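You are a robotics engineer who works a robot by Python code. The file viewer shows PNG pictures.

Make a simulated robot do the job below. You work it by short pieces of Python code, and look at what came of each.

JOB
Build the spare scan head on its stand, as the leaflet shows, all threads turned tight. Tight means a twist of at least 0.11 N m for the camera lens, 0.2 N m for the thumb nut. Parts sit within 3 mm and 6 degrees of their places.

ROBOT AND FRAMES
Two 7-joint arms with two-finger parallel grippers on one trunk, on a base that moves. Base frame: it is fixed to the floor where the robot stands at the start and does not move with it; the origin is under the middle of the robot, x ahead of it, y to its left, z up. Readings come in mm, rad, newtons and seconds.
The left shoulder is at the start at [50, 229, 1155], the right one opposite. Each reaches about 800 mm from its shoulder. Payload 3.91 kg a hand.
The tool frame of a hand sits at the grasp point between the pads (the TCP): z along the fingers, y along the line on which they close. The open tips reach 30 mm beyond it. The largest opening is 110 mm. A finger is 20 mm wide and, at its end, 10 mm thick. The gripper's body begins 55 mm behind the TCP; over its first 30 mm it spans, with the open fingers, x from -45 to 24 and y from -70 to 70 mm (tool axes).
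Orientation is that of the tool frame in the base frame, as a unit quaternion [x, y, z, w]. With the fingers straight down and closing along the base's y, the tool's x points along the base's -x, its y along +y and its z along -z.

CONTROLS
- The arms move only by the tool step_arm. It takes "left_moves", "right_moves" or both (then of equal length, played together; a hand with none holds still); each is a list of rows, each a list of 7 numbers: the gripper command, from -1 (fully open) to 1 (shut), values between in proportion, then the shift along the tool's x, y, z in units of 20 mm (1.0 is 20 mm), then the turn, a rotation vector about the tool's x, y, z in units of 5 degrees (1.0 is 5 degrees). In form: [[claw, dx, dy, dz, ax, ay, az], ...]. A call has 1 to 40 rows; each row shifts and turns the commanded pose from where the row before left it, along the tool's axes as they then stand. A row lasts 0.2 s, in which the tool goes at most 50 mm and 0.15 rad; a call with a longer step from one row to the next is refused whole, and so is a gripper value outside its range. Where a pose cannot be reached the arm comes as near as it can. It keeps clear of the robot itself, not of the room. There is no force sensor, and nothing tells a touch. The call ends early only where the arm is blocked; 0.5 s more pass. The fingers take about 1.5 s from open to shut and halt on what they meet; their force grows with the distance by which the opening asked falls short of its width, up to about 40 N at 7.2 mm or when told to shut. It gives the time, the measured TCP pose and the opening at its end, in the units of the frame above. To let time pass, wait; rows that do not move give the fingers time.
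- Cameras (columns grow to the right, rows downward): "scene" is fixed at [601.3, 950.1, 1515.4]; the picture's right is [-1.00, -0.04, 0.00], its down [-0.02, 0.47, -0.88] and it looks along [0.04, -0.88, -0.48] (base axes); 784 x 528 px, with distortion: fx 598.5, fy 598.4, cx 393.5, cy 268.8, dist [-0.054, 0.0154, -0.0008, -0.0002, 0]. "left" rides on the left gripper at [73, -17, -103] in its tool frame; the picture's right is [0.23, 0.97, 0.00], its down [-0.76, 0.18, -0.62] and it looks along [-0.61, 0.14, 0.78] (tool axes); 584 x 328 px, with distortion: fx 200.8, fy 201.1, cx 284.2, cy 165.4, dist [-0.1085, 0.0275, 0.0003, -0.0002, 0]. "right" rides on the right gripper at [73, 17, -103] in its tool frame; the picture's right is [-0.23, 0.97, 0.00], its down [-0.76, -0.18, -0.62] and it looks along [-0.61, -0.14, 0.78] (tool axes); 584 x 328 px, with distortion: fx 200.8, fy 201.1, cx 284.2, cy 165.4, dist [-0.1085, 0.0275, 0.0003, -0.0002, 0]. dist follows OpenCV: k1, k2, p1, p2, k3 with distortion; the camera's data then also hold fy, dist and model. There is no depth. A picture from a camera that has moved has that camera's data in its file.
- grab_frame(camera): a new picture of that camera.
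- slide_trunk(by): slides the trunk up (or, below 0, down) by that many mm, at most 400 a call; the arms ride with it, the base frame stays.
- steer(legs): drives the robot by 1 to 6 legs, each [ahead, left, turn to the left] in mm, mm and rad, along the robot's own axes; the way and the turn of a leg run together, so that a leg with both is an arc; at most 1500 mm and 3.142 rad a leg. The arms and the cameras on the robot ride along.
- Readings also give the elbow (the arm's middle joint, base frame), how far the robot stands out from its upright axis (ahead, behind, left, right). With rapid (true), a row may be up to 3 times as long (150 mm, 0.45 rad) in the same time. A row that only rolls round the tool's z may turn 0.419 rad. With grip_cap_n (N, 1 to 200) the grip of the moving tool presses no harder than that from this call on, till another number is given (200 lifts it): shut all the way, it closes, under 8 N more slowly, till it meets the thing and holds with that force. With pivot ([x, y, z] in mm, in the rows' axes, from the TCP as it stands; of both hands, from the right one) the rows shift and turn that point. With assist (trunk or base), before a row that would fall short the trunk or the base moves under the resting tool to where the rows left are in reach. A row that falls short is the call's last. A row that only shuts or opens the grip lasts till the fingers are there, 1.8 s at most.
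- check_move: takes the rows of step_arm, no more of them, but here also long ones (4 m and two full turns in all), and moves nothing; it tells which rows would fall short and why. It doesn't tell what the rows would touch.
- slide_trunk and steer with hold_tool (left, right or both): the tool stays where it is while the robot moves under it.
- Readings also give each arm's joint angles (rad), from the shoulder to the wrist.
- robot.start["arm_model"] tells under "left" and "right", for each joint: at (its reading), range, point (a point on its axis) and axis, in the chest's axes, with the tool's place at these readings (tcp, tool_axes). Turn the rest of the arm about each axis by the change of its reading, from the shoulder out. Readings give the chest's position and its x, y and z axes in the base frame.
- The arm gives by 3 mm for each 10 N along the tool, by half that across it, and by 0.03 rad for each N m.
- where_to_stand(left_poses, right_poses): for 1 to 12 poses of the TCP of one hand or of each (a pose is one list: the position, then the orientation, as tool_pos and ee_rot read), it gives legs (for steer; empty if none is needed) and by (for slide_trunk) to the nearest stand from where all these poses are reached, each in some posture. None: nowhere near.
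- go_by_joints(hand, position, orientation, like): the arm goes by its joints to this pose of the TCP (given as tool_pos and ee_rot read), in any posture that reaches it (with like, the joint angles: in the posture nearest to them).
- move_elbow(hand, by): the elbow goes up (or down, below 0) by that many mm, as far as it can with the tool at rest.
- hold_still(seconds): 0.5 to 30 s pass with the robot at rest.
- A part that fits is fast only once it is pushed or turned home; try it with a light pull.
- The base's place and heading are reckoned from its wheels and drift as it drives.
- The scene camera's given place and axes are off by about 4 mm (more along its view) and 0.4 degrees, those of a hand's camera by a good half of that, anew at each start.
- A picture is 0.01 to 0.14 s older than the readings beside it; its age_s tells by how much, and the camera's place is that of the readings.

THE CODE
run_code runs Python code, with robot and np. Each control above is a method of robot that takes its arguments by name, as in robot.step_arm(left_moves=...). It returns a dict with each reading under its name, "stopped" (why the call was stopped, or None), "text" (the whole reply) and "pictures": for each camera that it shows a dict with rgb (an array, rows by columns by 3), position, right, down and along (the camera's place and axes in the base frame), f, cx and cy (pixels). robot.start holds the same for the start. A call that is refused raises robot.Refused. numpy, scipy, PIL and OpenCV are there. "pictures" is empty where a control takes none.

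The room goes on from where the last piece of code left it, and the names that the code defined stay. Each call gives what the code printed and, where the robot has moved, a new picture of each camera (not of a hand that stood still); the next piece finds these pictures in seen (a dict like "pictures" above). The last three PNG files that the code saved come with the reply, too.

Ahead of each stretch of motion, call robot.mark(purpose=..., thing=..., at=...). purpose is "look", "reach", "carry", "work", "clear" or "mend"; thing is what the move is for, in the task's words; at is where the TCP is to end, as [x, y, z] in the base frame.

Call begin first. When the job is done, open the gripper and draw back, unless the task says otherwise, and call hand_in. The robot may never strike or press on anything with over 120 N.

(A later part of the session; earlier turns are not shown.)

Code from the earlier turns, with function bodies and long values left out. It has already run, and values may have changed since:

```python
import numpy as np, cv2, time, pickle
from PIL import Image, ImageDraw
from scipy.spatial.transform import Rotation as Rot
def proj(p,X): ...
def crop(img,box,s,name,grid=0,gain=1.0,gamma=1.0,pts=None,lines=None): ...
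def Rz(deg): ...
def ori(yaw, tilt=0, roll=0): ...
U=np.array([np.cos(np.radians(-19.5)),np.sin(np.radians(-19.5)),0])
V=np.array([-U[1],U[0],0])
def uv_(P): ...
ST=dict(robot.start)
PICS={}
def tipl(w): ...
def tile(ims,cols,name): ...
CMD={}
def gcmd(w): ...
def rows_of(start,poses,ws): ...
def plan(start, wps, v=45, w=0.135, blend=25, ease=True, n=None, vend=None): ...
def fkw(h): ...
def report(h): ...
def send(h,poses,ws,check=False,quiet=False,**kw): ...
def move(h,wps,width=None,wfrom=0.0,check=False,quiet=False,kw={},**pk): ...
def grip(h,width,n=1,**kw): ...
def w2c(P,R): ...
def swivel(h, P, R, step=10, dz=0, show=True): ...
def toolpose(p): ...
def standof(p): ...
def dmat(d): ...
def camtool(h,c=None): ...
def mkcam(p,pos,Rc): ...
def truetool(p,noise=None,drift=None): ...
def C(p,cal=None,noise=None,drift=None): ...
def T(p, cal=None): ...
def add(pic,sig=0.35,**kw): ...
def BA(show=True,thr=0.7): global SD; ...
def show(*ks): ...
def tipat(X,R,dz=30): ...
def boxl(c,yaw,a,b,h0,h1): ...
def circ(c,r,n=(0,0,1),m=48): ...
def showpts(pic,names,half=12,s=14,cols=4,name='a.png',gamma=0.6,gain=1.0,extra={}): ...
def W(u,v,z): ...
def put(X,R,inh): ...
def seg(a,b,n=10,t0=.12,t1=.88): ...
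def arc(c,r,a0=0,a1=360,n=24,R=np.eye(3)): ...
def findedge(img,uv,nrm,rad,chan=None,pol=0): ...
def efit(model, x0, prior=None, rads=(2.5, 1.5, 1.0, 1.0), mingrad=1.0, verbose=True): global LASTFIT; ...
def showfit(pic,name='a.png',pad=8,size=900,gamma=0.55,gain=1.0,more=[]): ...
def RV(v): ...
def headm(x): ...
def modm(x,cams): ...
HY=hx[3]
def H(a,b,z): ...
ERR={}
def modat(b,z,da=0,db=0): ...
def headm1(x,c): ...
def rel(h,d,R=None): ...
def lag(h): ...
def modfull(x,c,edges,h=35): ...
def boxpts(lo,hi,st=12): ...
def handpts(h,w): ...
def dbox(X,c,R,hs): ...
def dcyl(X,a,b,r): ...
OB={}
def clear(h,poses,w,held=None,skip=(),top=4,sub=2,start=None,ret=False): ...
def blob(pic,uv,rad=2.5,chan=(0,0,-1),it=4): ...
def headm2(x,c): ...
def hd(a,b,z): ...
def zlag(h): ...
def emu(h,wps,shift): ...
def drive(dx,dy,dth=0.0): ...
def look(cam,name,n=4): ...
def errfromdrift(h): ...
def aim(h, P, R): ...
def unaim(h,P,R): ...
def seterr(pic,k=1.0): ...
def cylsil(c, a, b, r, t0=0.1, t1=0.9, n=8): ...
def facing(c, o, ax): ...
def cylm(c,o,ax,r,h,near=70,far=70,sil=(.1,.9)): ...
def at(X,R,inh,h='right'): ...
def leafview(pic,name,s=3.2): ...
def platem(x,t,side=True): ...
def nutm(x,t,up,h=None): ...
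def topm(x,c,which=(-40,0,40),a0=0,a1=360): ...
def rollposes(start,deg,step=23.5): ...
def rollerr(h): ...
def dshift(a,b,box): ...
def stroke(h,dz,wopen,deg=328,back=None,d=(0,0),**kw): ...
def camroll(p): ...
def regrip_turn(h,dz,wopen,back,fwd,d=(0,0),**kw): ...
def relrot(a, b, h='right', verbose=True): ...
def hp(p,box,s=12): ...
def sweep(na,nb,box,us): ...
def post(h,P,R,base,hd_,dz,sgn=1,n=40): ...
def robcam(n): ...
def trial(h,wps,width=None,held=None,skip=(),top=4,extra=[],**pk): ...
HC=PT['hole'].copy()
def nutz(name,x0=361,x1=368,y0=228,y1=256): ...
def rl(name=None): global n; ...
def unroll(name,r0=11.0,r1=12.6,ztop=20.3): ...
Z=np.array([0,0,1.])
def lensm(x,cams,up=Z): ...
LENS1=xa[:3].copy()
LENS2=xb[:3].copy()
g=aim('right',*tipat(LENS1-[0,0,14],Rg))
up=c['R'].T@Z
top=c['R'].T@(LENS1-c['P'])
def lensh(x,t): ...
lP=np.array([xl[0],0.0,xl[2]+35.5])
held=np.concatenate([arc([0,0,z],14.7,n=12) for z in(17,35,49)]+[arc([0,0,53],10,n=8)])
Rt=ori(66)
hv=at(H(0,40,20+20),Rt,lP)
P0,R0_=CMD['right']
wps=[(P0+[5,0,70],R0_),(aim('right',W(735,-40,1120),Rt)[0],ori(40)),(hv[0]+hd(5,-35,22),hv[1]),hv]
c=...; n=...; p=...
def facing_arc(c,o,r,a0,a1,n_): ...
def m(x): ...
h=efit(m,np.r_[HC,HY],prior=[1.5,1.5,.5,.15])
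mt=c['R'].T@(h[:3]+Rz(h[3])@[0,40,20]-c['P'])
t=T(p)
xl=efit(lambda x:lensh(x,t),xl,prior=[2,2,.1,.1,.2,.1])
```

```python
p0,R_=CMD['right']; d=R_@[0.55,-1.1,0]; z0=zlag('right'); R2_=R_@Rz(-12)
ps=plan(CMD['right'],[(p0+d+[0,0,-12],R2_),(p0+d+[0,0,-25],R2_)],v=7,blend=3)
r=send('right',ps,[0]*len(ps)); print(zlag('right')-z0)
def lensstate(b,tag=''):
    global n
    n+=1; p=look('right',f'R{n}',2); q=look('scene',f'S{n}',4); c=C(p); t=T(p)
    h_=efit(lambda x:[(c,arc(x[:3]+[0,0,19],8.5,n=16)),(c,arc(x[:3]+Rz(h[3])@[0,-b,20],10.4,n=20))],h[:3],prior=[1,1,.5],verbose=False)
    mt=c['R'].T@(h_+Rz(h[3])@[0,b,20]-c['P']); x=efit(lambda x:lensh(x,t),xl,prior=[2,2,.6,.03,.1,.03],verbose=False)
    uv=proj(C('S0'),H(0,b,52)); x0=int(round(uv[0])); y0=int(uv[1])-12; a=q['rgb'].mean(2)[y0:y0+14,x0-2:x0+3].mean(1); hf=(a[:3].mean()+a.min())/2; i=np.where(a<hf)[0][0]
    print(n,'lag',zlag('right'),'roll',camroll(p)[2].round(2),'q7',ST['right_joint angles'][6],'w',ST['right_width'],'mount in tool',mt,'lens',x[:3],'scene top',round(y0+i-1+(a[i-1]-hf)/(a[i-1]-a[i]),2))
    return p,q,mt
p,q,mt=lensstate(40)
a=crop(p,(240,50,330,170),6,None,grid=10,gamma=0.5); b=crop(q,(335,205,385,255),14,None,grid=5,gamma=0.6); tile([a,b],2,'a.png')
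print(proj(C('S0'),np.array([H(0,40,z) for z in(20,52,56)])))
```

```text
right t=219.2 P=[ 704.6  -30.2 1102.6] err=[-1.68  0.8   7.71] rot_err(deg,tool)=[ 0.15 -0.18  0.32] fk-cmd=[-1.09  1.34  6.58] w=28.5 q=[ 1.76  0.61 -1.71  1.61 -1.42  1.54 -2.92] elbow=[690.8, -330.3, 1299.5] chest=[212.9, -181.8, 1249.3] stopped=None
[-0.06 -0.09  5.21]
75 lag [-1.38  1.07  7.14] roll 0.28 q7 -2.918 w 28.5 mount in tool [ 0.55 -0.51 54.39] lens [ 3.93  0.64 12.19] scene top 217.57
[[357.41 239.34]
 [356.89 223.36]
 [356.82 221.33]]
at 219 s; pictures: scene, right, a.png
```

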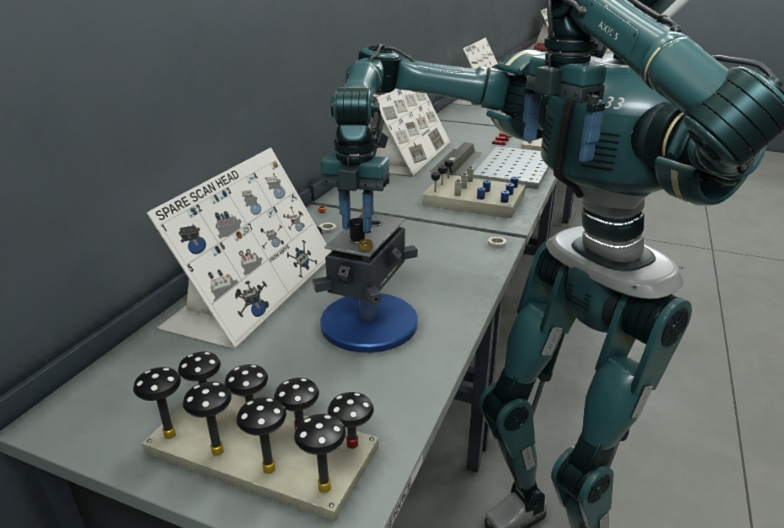

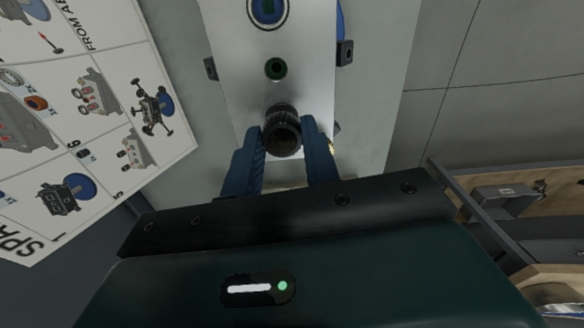

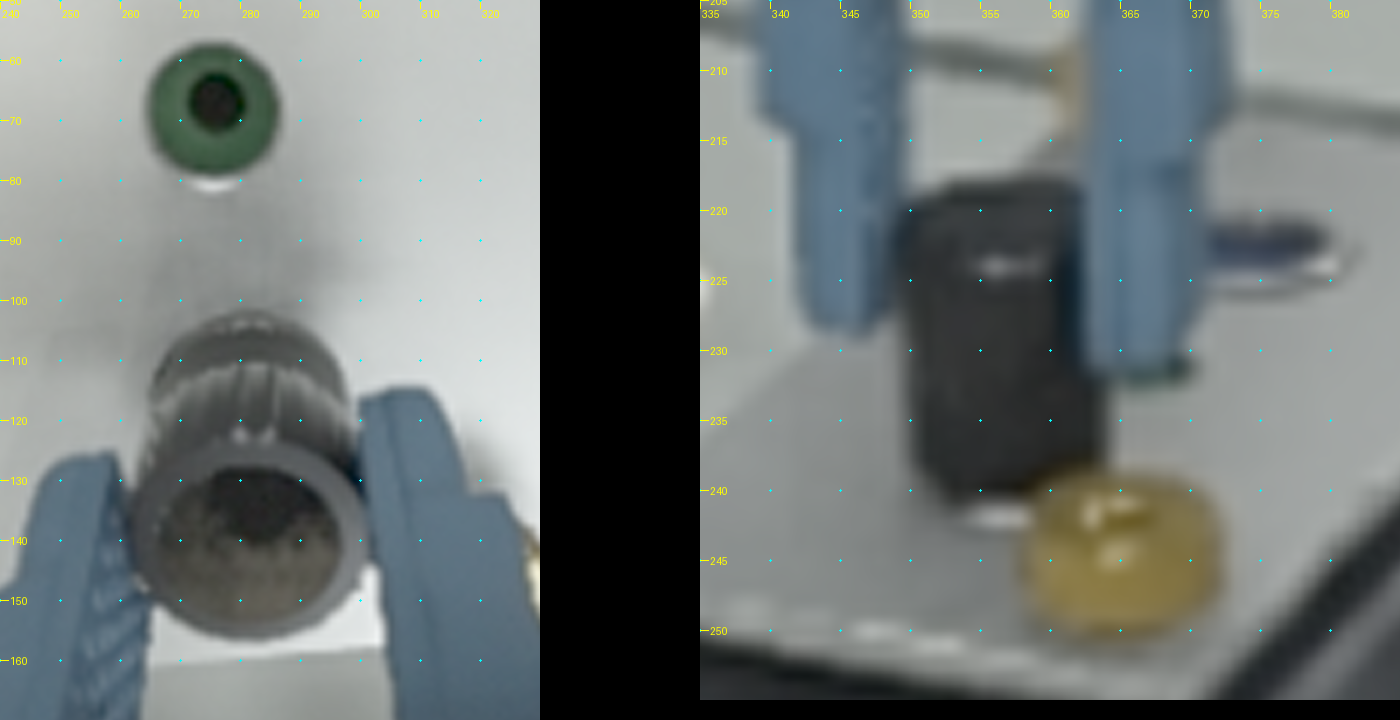

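```python
crop(PICS['R75'],(200,100,400,328),4,'a.png',gamma=0.6)
uv=proj(C('S0'),H(0,0,20)); crop(PICS['S75'],(uv[0]-60,uv[1]-60,uv[0]+60,uv[1]+60),8,'b.png',gamma=0.7)
print(h,xl,up,CMD['right'][0]); report('right')
```

```text
[ 692.71  -73.5  1027.42  -19.26] [ 0.29 -0.09 17.23 14.6  32.54 14.  ] [-0. -0. -1.] [ 706.28  -31.   1094.89]
right t=219.2 P=[ 704.6  -30.2 1102.6] err=[-1.68  0.8   7.71] rot_err(deg,tool)=[ 0.15 -0.18  0.32] fk-cmd=[-1.09  1.34  6.58] w=28.5 q=[ 1.76  0.61 -1.71  1.61 -1.42  1.54 -2.92] elbow=[690.8, -330.3, 1299.5] chest=[212.9, -181.8, 1249.3] stopped=None
at 219 s; pictures: a.png, b.png
```

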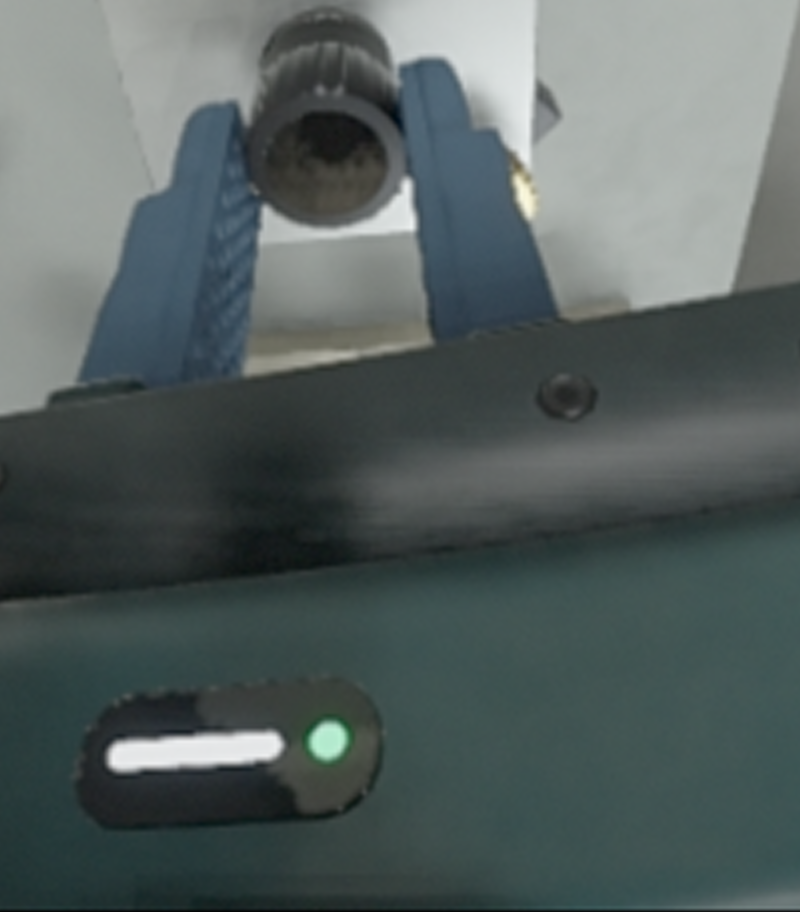

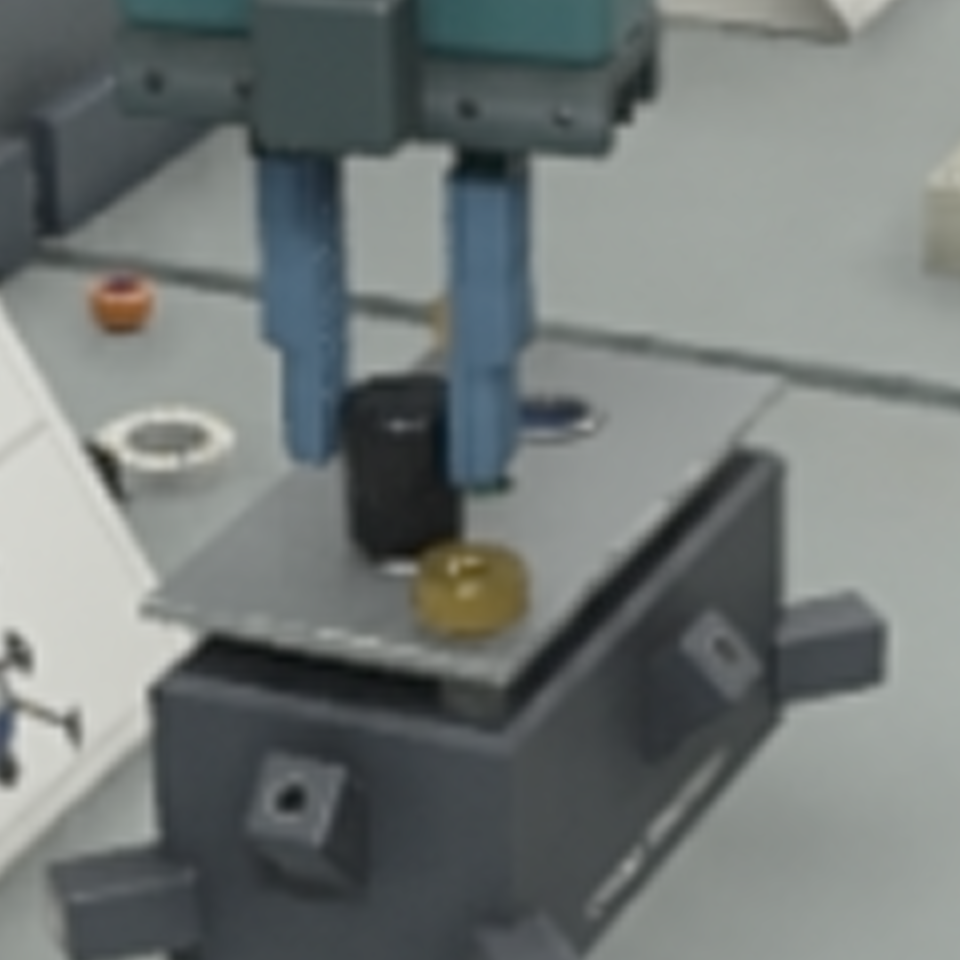

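```python
R0_=CMD['right'][1]; d=R0_@np.array([0.25,-0.4,0])+[0,0,2.2]
robot.mark(purpose='work',thing='camera lens',at=[float(x) for x in CMD['right'][0]+d])
s=rel('right',d); f=rollposes(s,332,23.95)
r=send('right',[s]+f,[0]*(len(f)+1))
p,q,mt=lensstate(40)
crop(p,(200,60,400,200),5,'a.png',gamma=0.6)
uv=proj(C('S0'),H(0,0,20)); crop(q,(uv[0]-40,uv[1]-40,uv[0]+40,uv[1]+30),10,'b.png',gamma=0.7)
```

```text
right t=222.7 P=[ 705.5  -29.8 1101.3] err=[-1.12  1.52  4.21] rot_err(deg,tool)=[ 0.11 -0.23  0.05] fk-cmd=[-2.15 -0.35  4.1 ] w=28.5 q=[ 2.05  0.53 -2.12  1.62 -1.16  1.28  2.8 ] elbow=[667.8, -319.0, 1370.2] chest=[212.7, -182.7, 1249.2] stopped=None
76 lag [-1.64  0.58  4.15] roll 0.05 q7 2.796 w 28.5 mount in tool [ 0.94 -0.25 51.3 ] lens [ 3.58  0.63 12.48] scene top 217.68
at 223 s; pictures: scene, right, a.png, b.png
```

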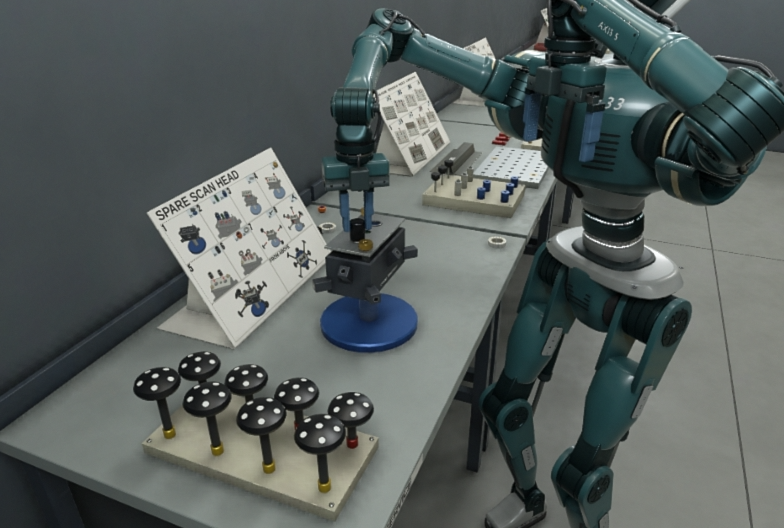

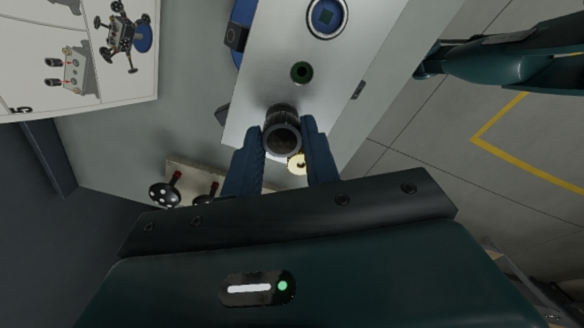

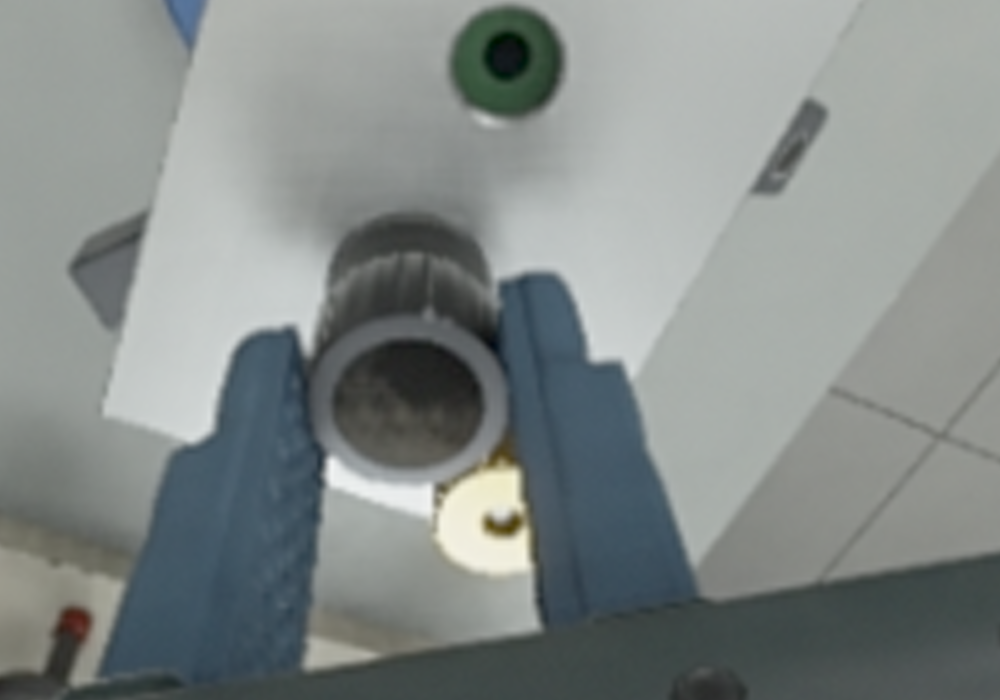

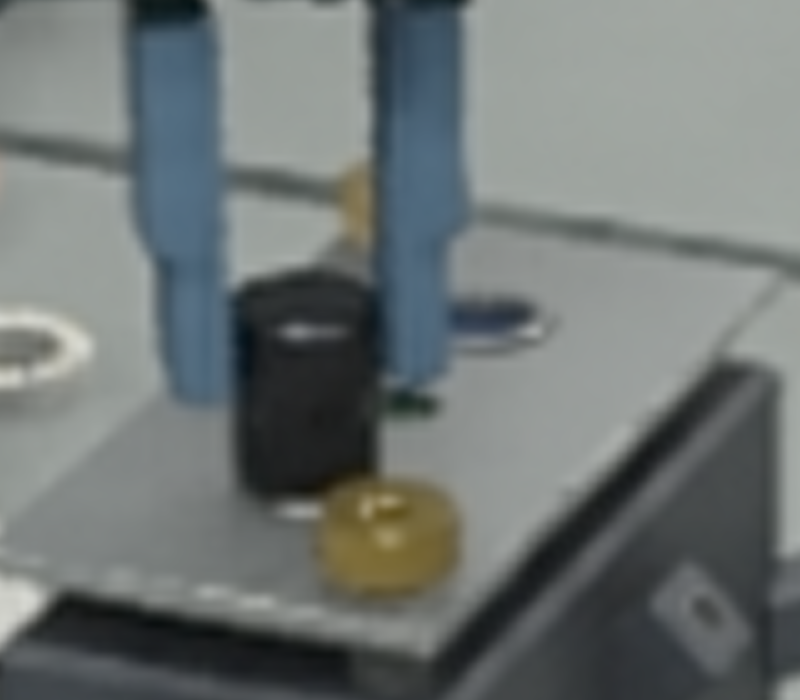

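```python
ims=[]
for k in ['R72','R73','R74','R75','R76']:
    t=T(k); L=[proj(t,arc([0.3,-0.1,17.2],14.6,n=48)),proj(t,arc([0.3,-0.1,17.2+32.5],14.0,n=48))]
    im=crop(PICS[k],(255,92,312,165),7,None,gamma=0.6,lines=L if k in('R73','R76') else None); ImageDraw.Draw(im).text((5,5),k,fill=(255,0,0)); ims.append(im)
tile(ims,3,'a.png')
for k in ['R72','R74','R75','R76']: print(k,dshift('R73',k,(262,118,303,160)),toolpose(PICS[k])[0],PICS[k]['w'])
print(toolpose(PICS['R73'])[0])
```

```text
R72 (array([-0.17, -0.05], dtype=float32), 0.9203) [ 630.55 -371.75  892.44] 45.7
R74 (array([ 0.17, -0.21], dtype=float32), 0.9443) [ 703.45  -29.39 1121.9 ] 28.5
R75 (array([-0.3 , -0.44], dtype=float32), 0.8923) [ 704.42  -30.68 1101.81] 28.5
R76 (array([-0.37, -1.81], dtype=float32), 0.7608) [ 704.71  -30.13 1100.76] 28.5
[ 630.51 -371.77  892.29]
at 223 s; pictures: a.png
```

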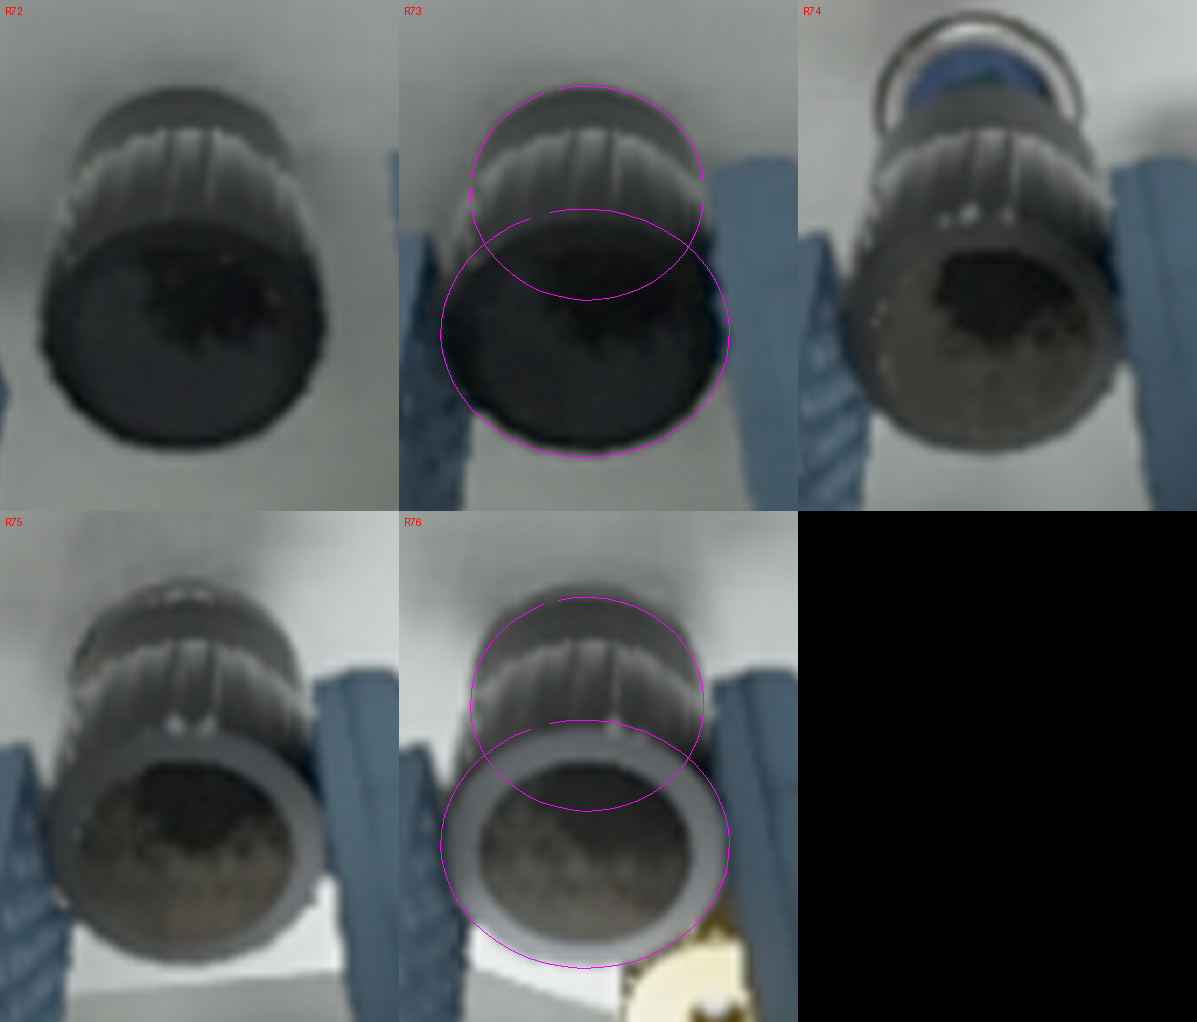

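```python
def turn2(h,dz,wopen,back,fwd,sink,d=(0,0),**kw):
    s=rel(h,[d[0],d[1],dz]); b=rollposes(s,-back,23.95); f=rollposes(b[-1],fwd,23.95)
    f=[(P+[0,0,-sink*min(1,(i+3)/len(f))],R) for i,(P,R) in enumerate(f)]
    return send(h,[s,s]+b+[b[-1]]+f,[0,wopen]+[wopen]*len(b)+[0]+[0]*len(f),quiet=True,**kw)
robot.mark(purpose='work',thing='camera lens',at=[float(x) for x in CMD['right'][0]])
r=turn2('right',2.2,37,330,330,2.0); print(r['stopped'])
p,q,mt=lensstate(40)
print(toolpose(p)[0],dshift('R76',p['name'],(285,5,365,90)),dshift('R76',p['name'],(262,118,303,160)))
uv=proj(C('S0'),H(0,0,20)); print(dshift('S76',q['name'],(335,185,380,232)))
tile([crop(PICS[k],(255,92,312,165),7,None,gamma=0.6) for k in('R76',p['name'])],2,'a.png')
tile([crop(PICS[k],(uv[0]-25,uv[1]-25,uv[0]+15,uv[1]+20),12,None,gamma=0.7,grid=5) for k in('S76',q['name'])],2,'b.png')
```

```text
None
77 lag [-1.92 -0.03  2.77] roll 0.18 q7 2.806 w 28.9 mount in tool [-0.53 -0.64 52.54] lens [ 1.75  0.39 12.68] scene top 218.28
[ 705.69  -30.94 1099.8 ] (array([-0.02,  1.81], dtype=float32), 0.9977) (array([0.11, 1.98], dtype=float32), 0.9874)
(array([-0.07,  0.37], dtype=float32), 0.9859)
at 230 s; pictures: scene, a.png, b.png
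```

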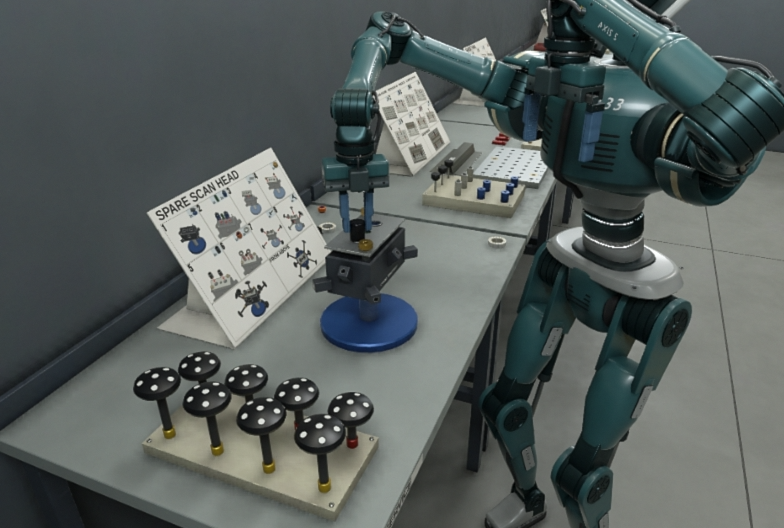

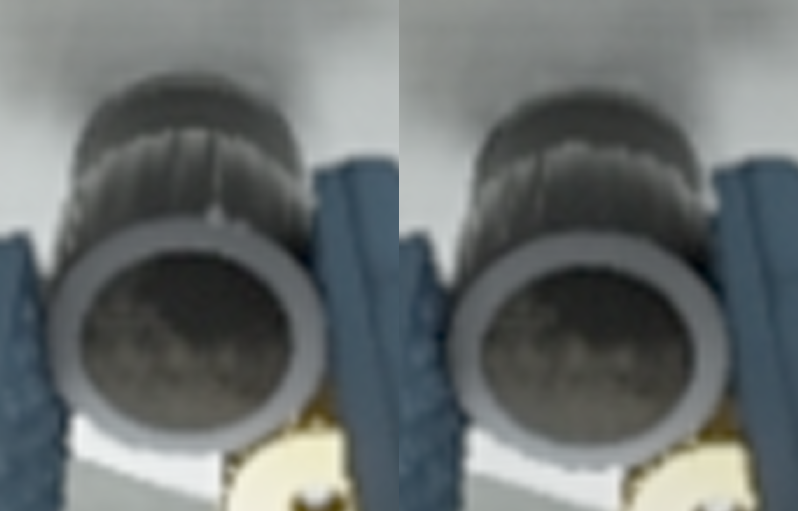

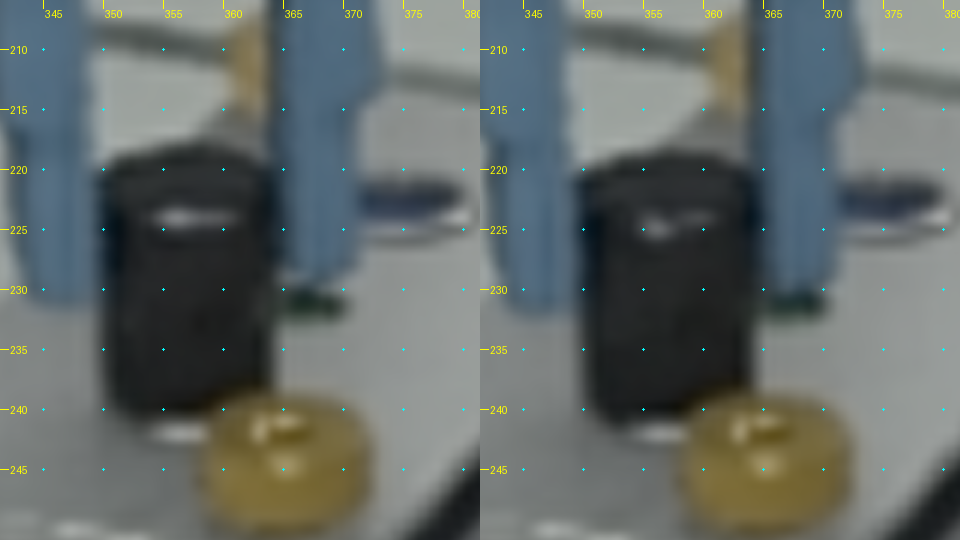

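```python
def hpd(a,b,box):
    A=PICS[a]['rgb'].mean(2); B=PICS[b]['rgb'].mean(2); return dshift(a,b,box)
def lenstop(name,x0=352,x1=362,y0=213,y1=224):
    a=PICS[name]['rgb'].mean(2)[y0:y1,x0:x1]; return a.mean(1)
robot.mark(purpose='work',thing='camera lens',at=[float(x) for x in CMD['right'][0]+[0,0,-1.5]])
prev=n
for i in range(1):
    r=turn2('right',0.3,37,330,330,0.9,d=(CMD['right'][1]@[-0.6,-0.3,0])[:2]); print(r['stopped'])
    p,q,mt=lensstate(40)
    print(toolpose(p)[0],dshift(f'R{n-1}',p['name'],(285,5,365,90)),dshift(f'R{n-1}',p['name'],(262,118,303,160)),'scene lens',dshift('S76',q['name'],(352,214,362,223)))
tile([crop(PICS[f'R{k}'],(255,92,312,165),7,None,gamma=0.6) for k in range(prev,n+1)],3,'a.png')
tile([crop(PICS[f'S{k}'],(uv[0]-25,uv[1]-25,uv[0]+15,uv[1]+20),10,None,gamma=0.7,grid=5) for k in range(prev,n+1)],3,'b.png')
print(dshift('S76','S77',(352,214,362,223)))
```

```text
None
78 lag [-1.8   0.19  1.22] roll 0.15 q7 2.805 w 28.8 mount in tool [ 0.64  0.6  50.43] lens [ 2.99  0.43 11.9 ] scene top 218.57
[ 705.98  -30.17 1097.97] (array([ 0.56, -2.08], dtype=float32), 0.9859) (array([-0.21, -0.85], dtype=float32), 0.9821) scene lens (array([-0.63,  0.89], dtype=float32), 0.9959)
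(array([-0.46,  0.55], dtype=float32), 0.9941)
at 238 s; pictures: scene, a.png, b.png
```

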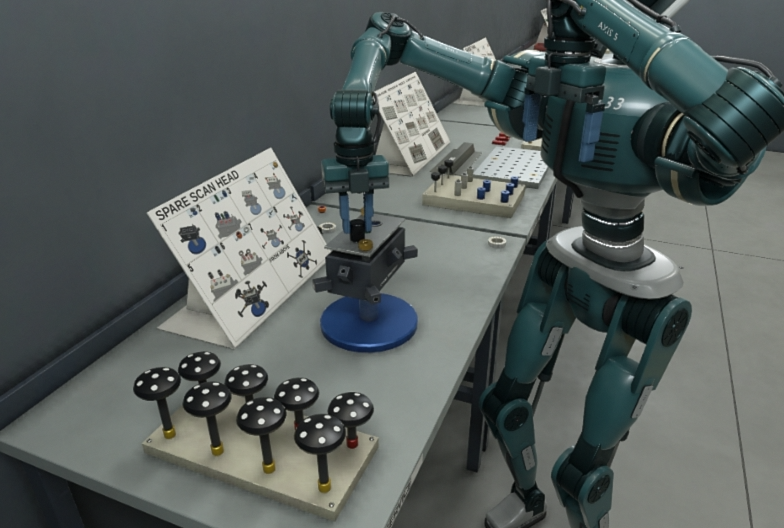

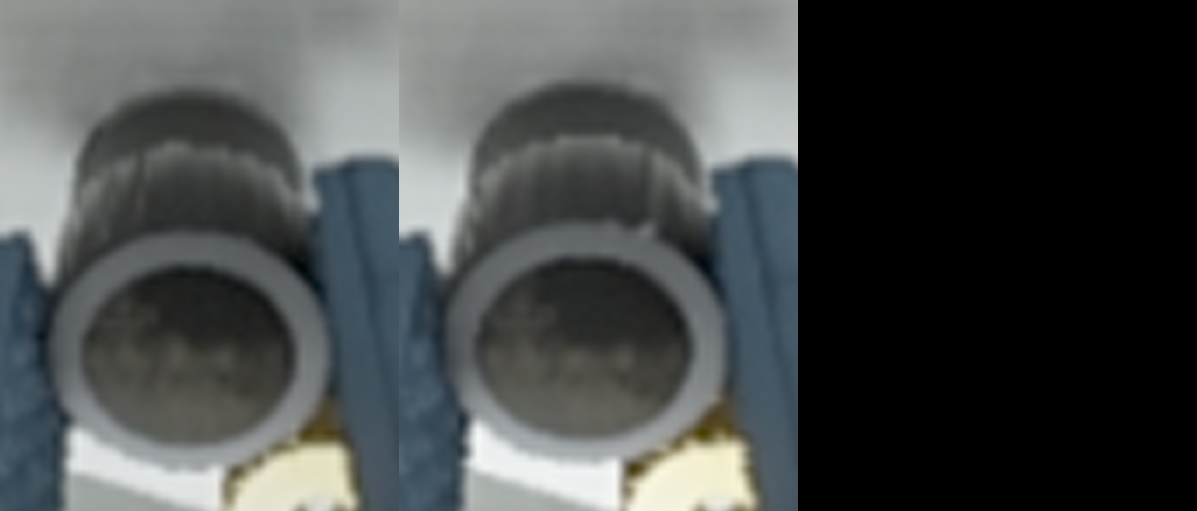

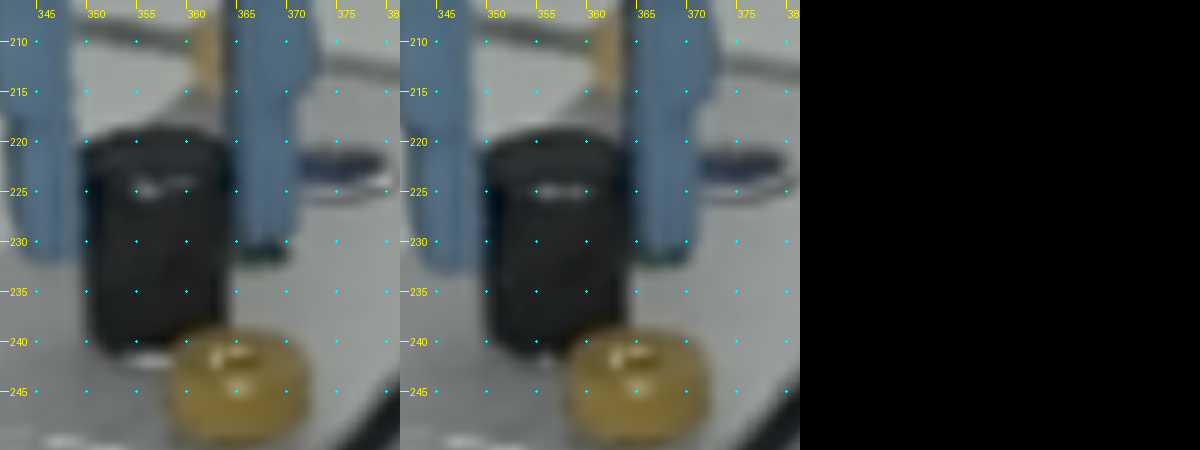

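```python
robot.mark(purpose='work',thing='camera lens',at=[float(x) for x in CMD['right'][0]+[0,0,-1.0]])
prev=n
for i in range(2):
    r=turn2('right',0.2,37,330,330,0.7); print(r['stopped'])
    p,q,mt=lensstate(40)
    print(toolpose(p)[0],dshift(f'R{n-1}',p['name'],(285,5,365,90)),dshift(f'R{n-1}',p['name'],(262,118,303,160)),'scene lens',dshift('S78',q['name'],(352,214,362,223)))
tile([crop(PICS[f'R{k}'],(255,92,312,165),7,None,gamma=0.6) for k in range(prev,n+1)],3,'a.png')
tile([crop(PICS[f'S{k}'],(uv[0]-25,uv[1]-25,uv[0]+15,uv[1]+20),10,None,gamma=0.7,grid=5) for k in range(prev,n+1)],3,'b.png')
```

```text
None
79 lag [-1.96 -0.21  2.24] roll -0.19 q7 2.798 w 28.8 mount in tool [-0.58 -0.78 49.88] lens [-1.63 -1.09 19.33] scene top 218.6
[ 705.24  -31.66 1097.58] (array([0.42, 3.14], dtype=float32), 0.9939) (array([0.08, 2.35], dtype=float32), 0.9785) scene lens (array([-0.04,  0.15], dtype=float32), 0.9971)
None
80 lag [-2.    0.14  1.41] roll 0.09 q7 2.81 w 28.8 mount in tool [-0.15 -0.62 49.43] lens [-1.09 -0.98 18.81] scene top 218.62
[ 705.26  -30.61 1097.03] (array([-0.32, -0.88], dtype=float32), 0.9956) (array([-0.04, -0.16], dtype=float32), 0.9945) scene lens (array([0.  , 0.14], dtype=float32), 0.9975)
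at 253 s; pictures: scene, a.png, b.png
```

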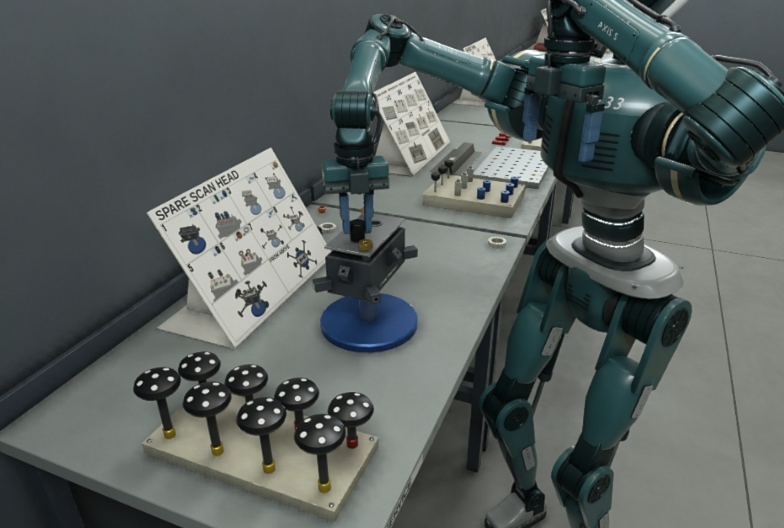

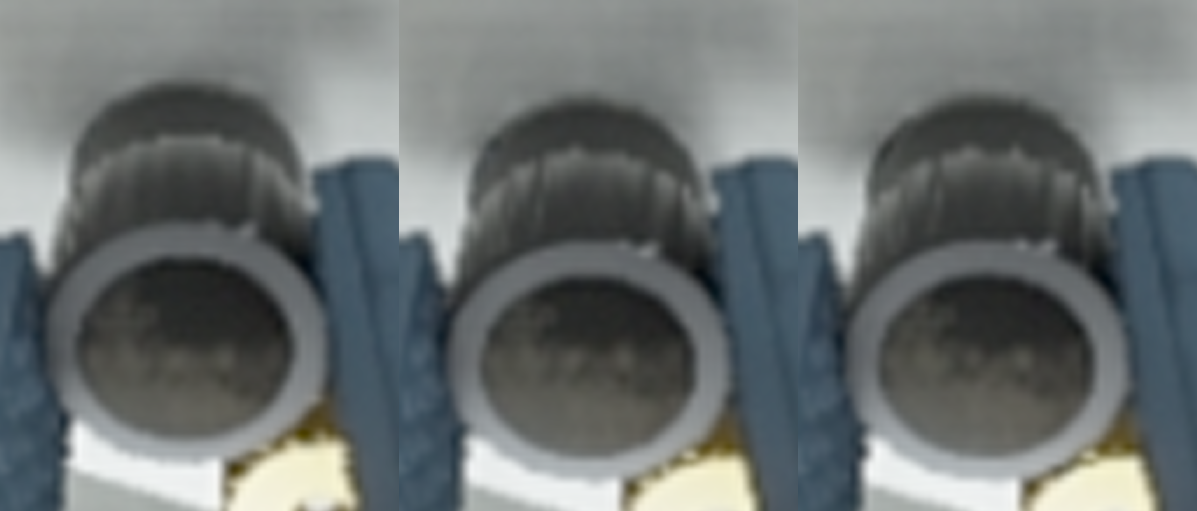

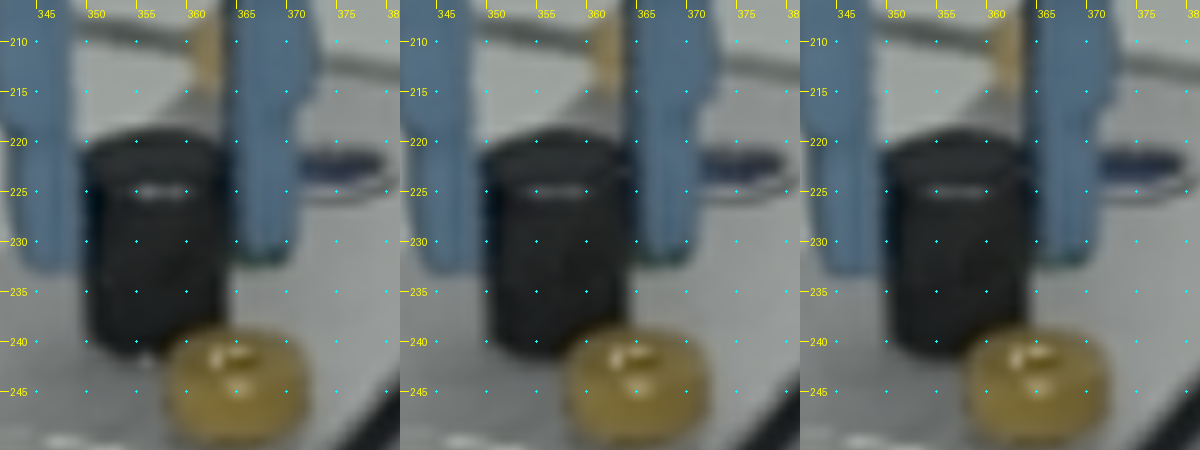

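```python
for k in ['R71','R72','R73','R74','R75','R80']:
    c=C(k); print(k,c['P'],np.degrees(np.arctan2(-c['R'][1,0],-c['R'][0,0])).round(1),np.round(PICS[k]['q'],2))
print(LENS2,uv_(LENS2),list(OB))
OB['lens1']=lambda X:dcyl(X,H(0,40,19),H(0,40,52),15)
L2=np.array(LENS2,float); Rl=ori(70.5)
wps=[rel('right',[0,0,45]),aim('right',L2-V*45-U*30+[0,0,240],Rl),aim('right',L2-V*8+[0,0,75],Rl)]
trial('right',wps,46,skip=('lens1',),top=6)
trial('right',wps+[aim('right',L2+[0,0,17],Rl)],46,skip=('lens1',),top=6)
```

```text
R71 [ 698.41 -149.61 1172.86] 95.9 [ 2.4   0.83 -2.25  1.88 -1.07  1.43  2.88]
R72 [ 629.51 -376.12  892.44] 15.1 [ 1.64  1.71 -2.31  2.25 -2.04  1.08 -2.15]
R73 [ 629.47 -376.15  892.29] 15.2 [ 1.64  1.71 -2.31  2.25 -2.04  1.08 -2.15]
R74 [ 705.2   -34.37 1121.9 ] 65.7 [ 1.79  0.6  -1.69  1.6  -1.39  1.58 -2.71]
R75 [ 706.16  -35.67 1101.81] 77.7 [ 1.76  0.61 -1.71  1.61 -1.42  1.54 -2.92]
R80 [ 707.    -35.61 1097.03] 105.9 [ 2.01  0.54 -2.08  1.62 -1.19  1.31  2.81]
[ 864.54 -455.41  876.04] [ 966.97 -140.7   876.04] ['leaflet', 'table', 'wall', 'ledge', 'head', 'studs', 'mod1', 'lens2']
clearance: [('leaflet', (23.9, 16, 'box')), ('mod1', (29.5, 1, 'tip')), ('studs', (29.9, 1, 'tip')), ('lens2', (44.7, 16, 'tip')), ('head', (49.5, 1, 'tip')), ('table', (83.0, 16, 'tip'))]
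16 rows: every row is in reach
clearance: [('lens2', (7.6, 17, 'tip')), ('leaflet', (15.7, 17, 'box')), ('table', (25.0, 17, 'tip')), ('mod1', (29.8, 1, 'tip')), ('studs', (30.0, 1, 'tip')), ('head', (49.8, 1, 'tip'))]
17 rows: every row is in reach
at 253 s; pictures: scene
```

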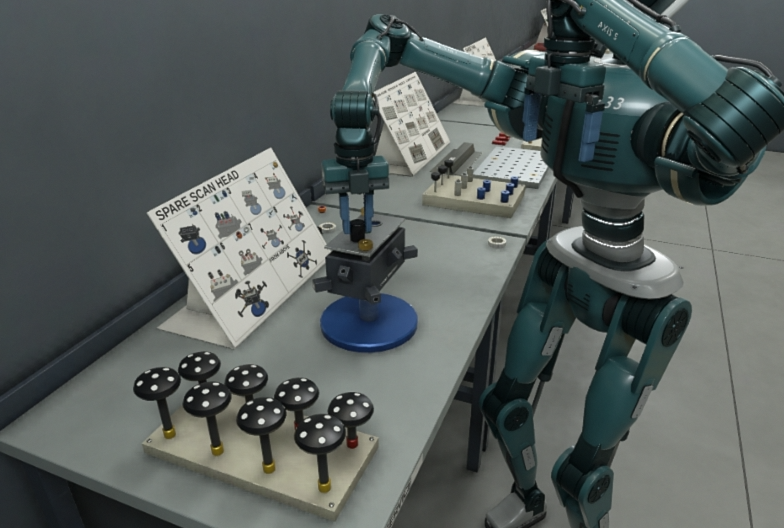

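```python
robot.mark(purpose='clear',thing='camera lens',at=[float(x) for x in wps[0][0]])
grip('right',46,quiet=True)
robot.mark(purpose='reach',thing='second camera lens',at=[float(x) for x in L2+[0,0,17]])
wps=[rel('right',[0,0,50]),aim('right',L2-V*45-U*30+[0,0,245],Rl),aim('right',L2-V*4+[0,0,55],Rl)]
move('right',wps,46,blend=18)
n+=1; p=look('right',f'R{n}',3); q=look('scene',f'S{n}',4); c=C(p)
x=efit(lambda x:lensm(x,[c]),np.r_[L2,14.6,32.5,14.0],prior=[5,5,.4,.03,.1,.03],rads=(5,3,1.5,1,1)); showfit(p['name'],'a.png',size=600)
print(c['P'],c['R'].T@(x[:3]-c['P']))
```

```text
right t=260.3 P=[ 863.9 -452.3  929.9] err=[-1.81  0.4  -0.84] rot_err(deg,tool)=[0.09 0.07 0.09] fk-cmd=[-1.06  2.38 -1.03] w=45.9 q=[ 1.81  1.41 -2.26  1.32 -1.41  1.14  2.37] elbow=[610.5, -559.8, 1239.6] chest=[213.7, -180.1, 1237.1] stopped=None
fit [ 864.71 -456.01  873.85   14.6    32.49   14.  ] sd [0.14 0.2  0.53 0.03 0.1  0.03]
  per-curve mean/rms/used [(0.09, 0.29, 6), (0.09, 0.39, 4), (-0.05, 0.17, 12), (-0.03, 0.09, 12)]
[ 862.38 -458.59  929.37] [-3.22 -1.19 55.52]
at 260 s; pictures: scene, right, a.png
```

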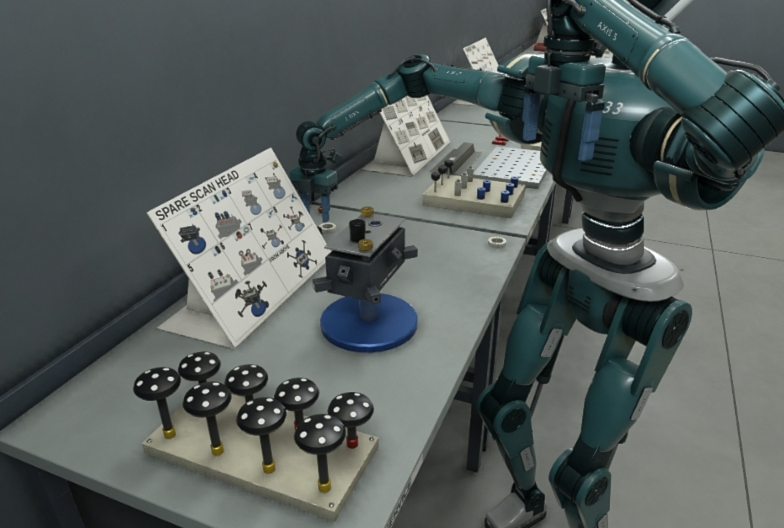

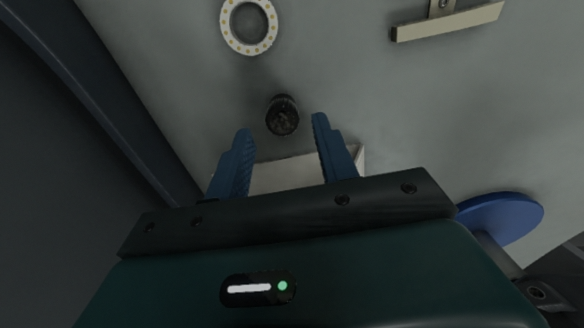

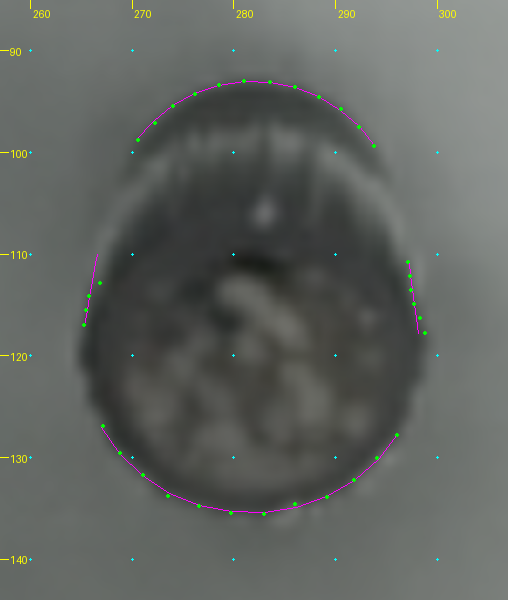

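```python
d=CMD['right'][1]@np.array([-2.8,-1.1,37.0])
robot.mark(purpose='reach',thing='second camera lens',at=[float(x) for x in CMD['right'][0]+d])
move('right',[rel('right',d)],46,v=22)
n+=1; p=look('right',f'R{n}',3); t=T(p); c=C(p)
x=efit(lambda x:lensh(x,t),xl,prior=[2,2,1,.03,.1,.03],rads=(4,2,1.5,1)); print(c['P']); showfit(p['name'],'a.png',size=600)
```

```text
right t=261.2 P=[ 864.8 -449.5  893.9] err=[-2.87  0.91  0.16] rot_err(deg,tool)=[ 0.07 -0.09  0.09] fk-cmd=[-2.07  3.54  0.36] w=45.9 q=[ 1.72  1.34 -2.3   1.26 -1.34  1.02  2.35] elbow=[623.5, -542.3, 1235.5] chest=[213.9, -180.1, 1236.9] stopped=None
fit [-0.75 -1.25 18.11 14.6  32.54 14.  ] sd [0.2  0.11 0.37 0.03 0.1  0.03]
  per-curve mean/rms/used [(-0.03, 0.21, 12), (-0.0, 0.09, 12)]
[ 862.9  -455.76  893.57]
at 261 s; pictures: scene, right, a.png
```

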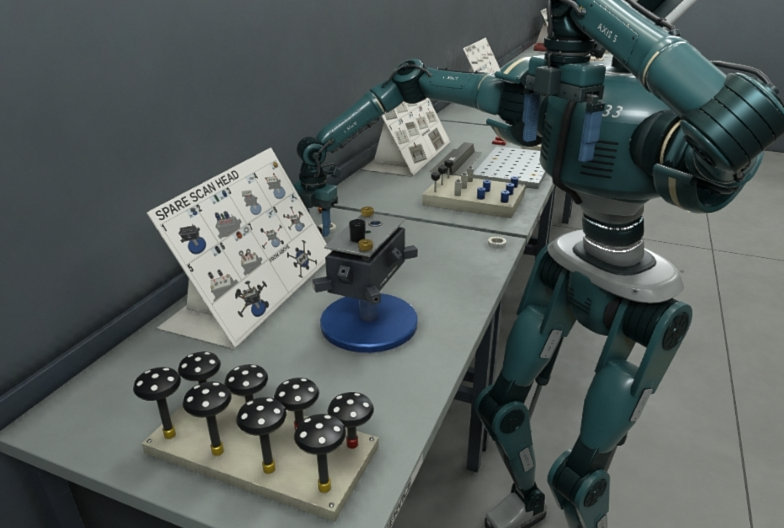

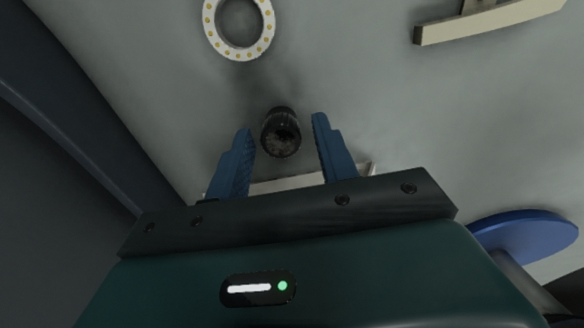

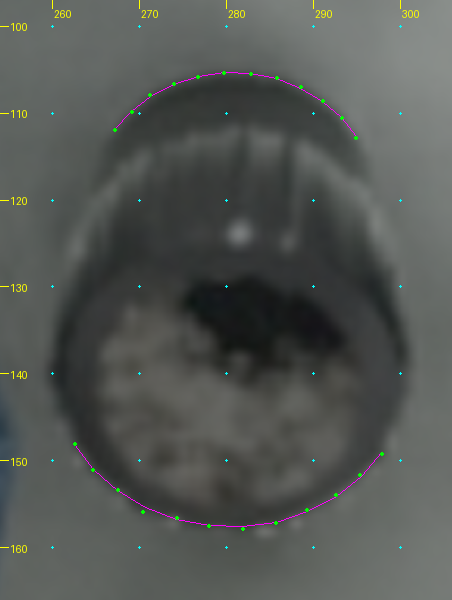

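```python
d=CMD['right'][1]@np.array([-0.8,-1.15,0.3])
s=rel('right',d); send('right',[s,s],[46,0],grip_cap_n=25)
n+=1; p=look('right',f'R{n}',3); t=T(p); c=C(p)
xl=efit(lambda x:lensh(x,t),xl,prior=[2,2,1,.03,.1,.03],rads=(3,2,1.5,1)); print(c['P']); showfit(p['name'],'a.png',size=600)
ERR['right']=(np.array([-1.6,0.5,1.3]),ERR['right'][1]); print(Rot.from_matrix(ERR['right'][1]).as_rotvec()*57.3)
held=np.concatenate([arc([0,0,z],15,n=12) for z in(18,35,51)]+[arc([0,0,55],9,n=8)])
tgt=H(0,-40,20+54.5+20)
# unwinding: yaw rises from 70 through 360+60
A=L2-V*10+[0,0,70]; B=L2-V*60-U*40+[0,0,210]; Cc=H(0,-40,20+54.5+75)-V*70; 
wps=[aim('right',A,ori(70.5)),aim('right',B,ori(110)),aim('right',(B+Cc)/2+[0,0,35]-V*10,ori(230)),aim('right',Cc,ori(350)),aim('right',H(0,-40,20+54.5+50),ori(415)),aim('right',tgt,ori(425))]
OB.pop('lens2',None)
ps=plan(CMD['right'],wps,w=0.3,blend=15); print(len(ps)); clear('right',[unaim('right',*x) for x in ps],30,held,top=6,start=unaim('right',*CMD['right']))
r=robot.check_move(right_moves=rows_of(CMD['right'],ps,[0]*len(ps))); print(r['text'])
```

```text
right t=262.3 P=[ 866.8 -449.4  893.6] err=[-2.22  0.63  0.16] rot_err(deg,tool)=[ 0.07 -0.09  0.09] fk-cmd=[-1.67  2.92  0.61] w=28.8 q=[ 1.71  1.33 -2.3   1.25 -1.33  1.02  2.34] elbow=[625.8, -542.0, 1236.4] chest=[214.0, -180.2, 1236.9] stopped=None
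fit [-0.1  -0.12 18.27 14.6  32.54 14.  ] sd [0.22 0.11 0.39 0.03 0.1  0.03]
  per-curve mean/rms/used [(0.01, 0.28, 12), (0.01, 0.12, 12)]
[ 865.09 -456.54  893.33]
[0. 0. 0.]
24
clearance: [('table', (12.9, 1, 'held')), ('leaflet', (17.9, 1, 'box')), ('studs', (18.9, 24, 'held')), ('mod1', (19.5, 24, 'held')), ('head', (39.5, 24, 'held')), ('lens1', (50.1, 24, 'held'))]
every row is in reach
at 262 s; pictures: scene, right, a.png
```

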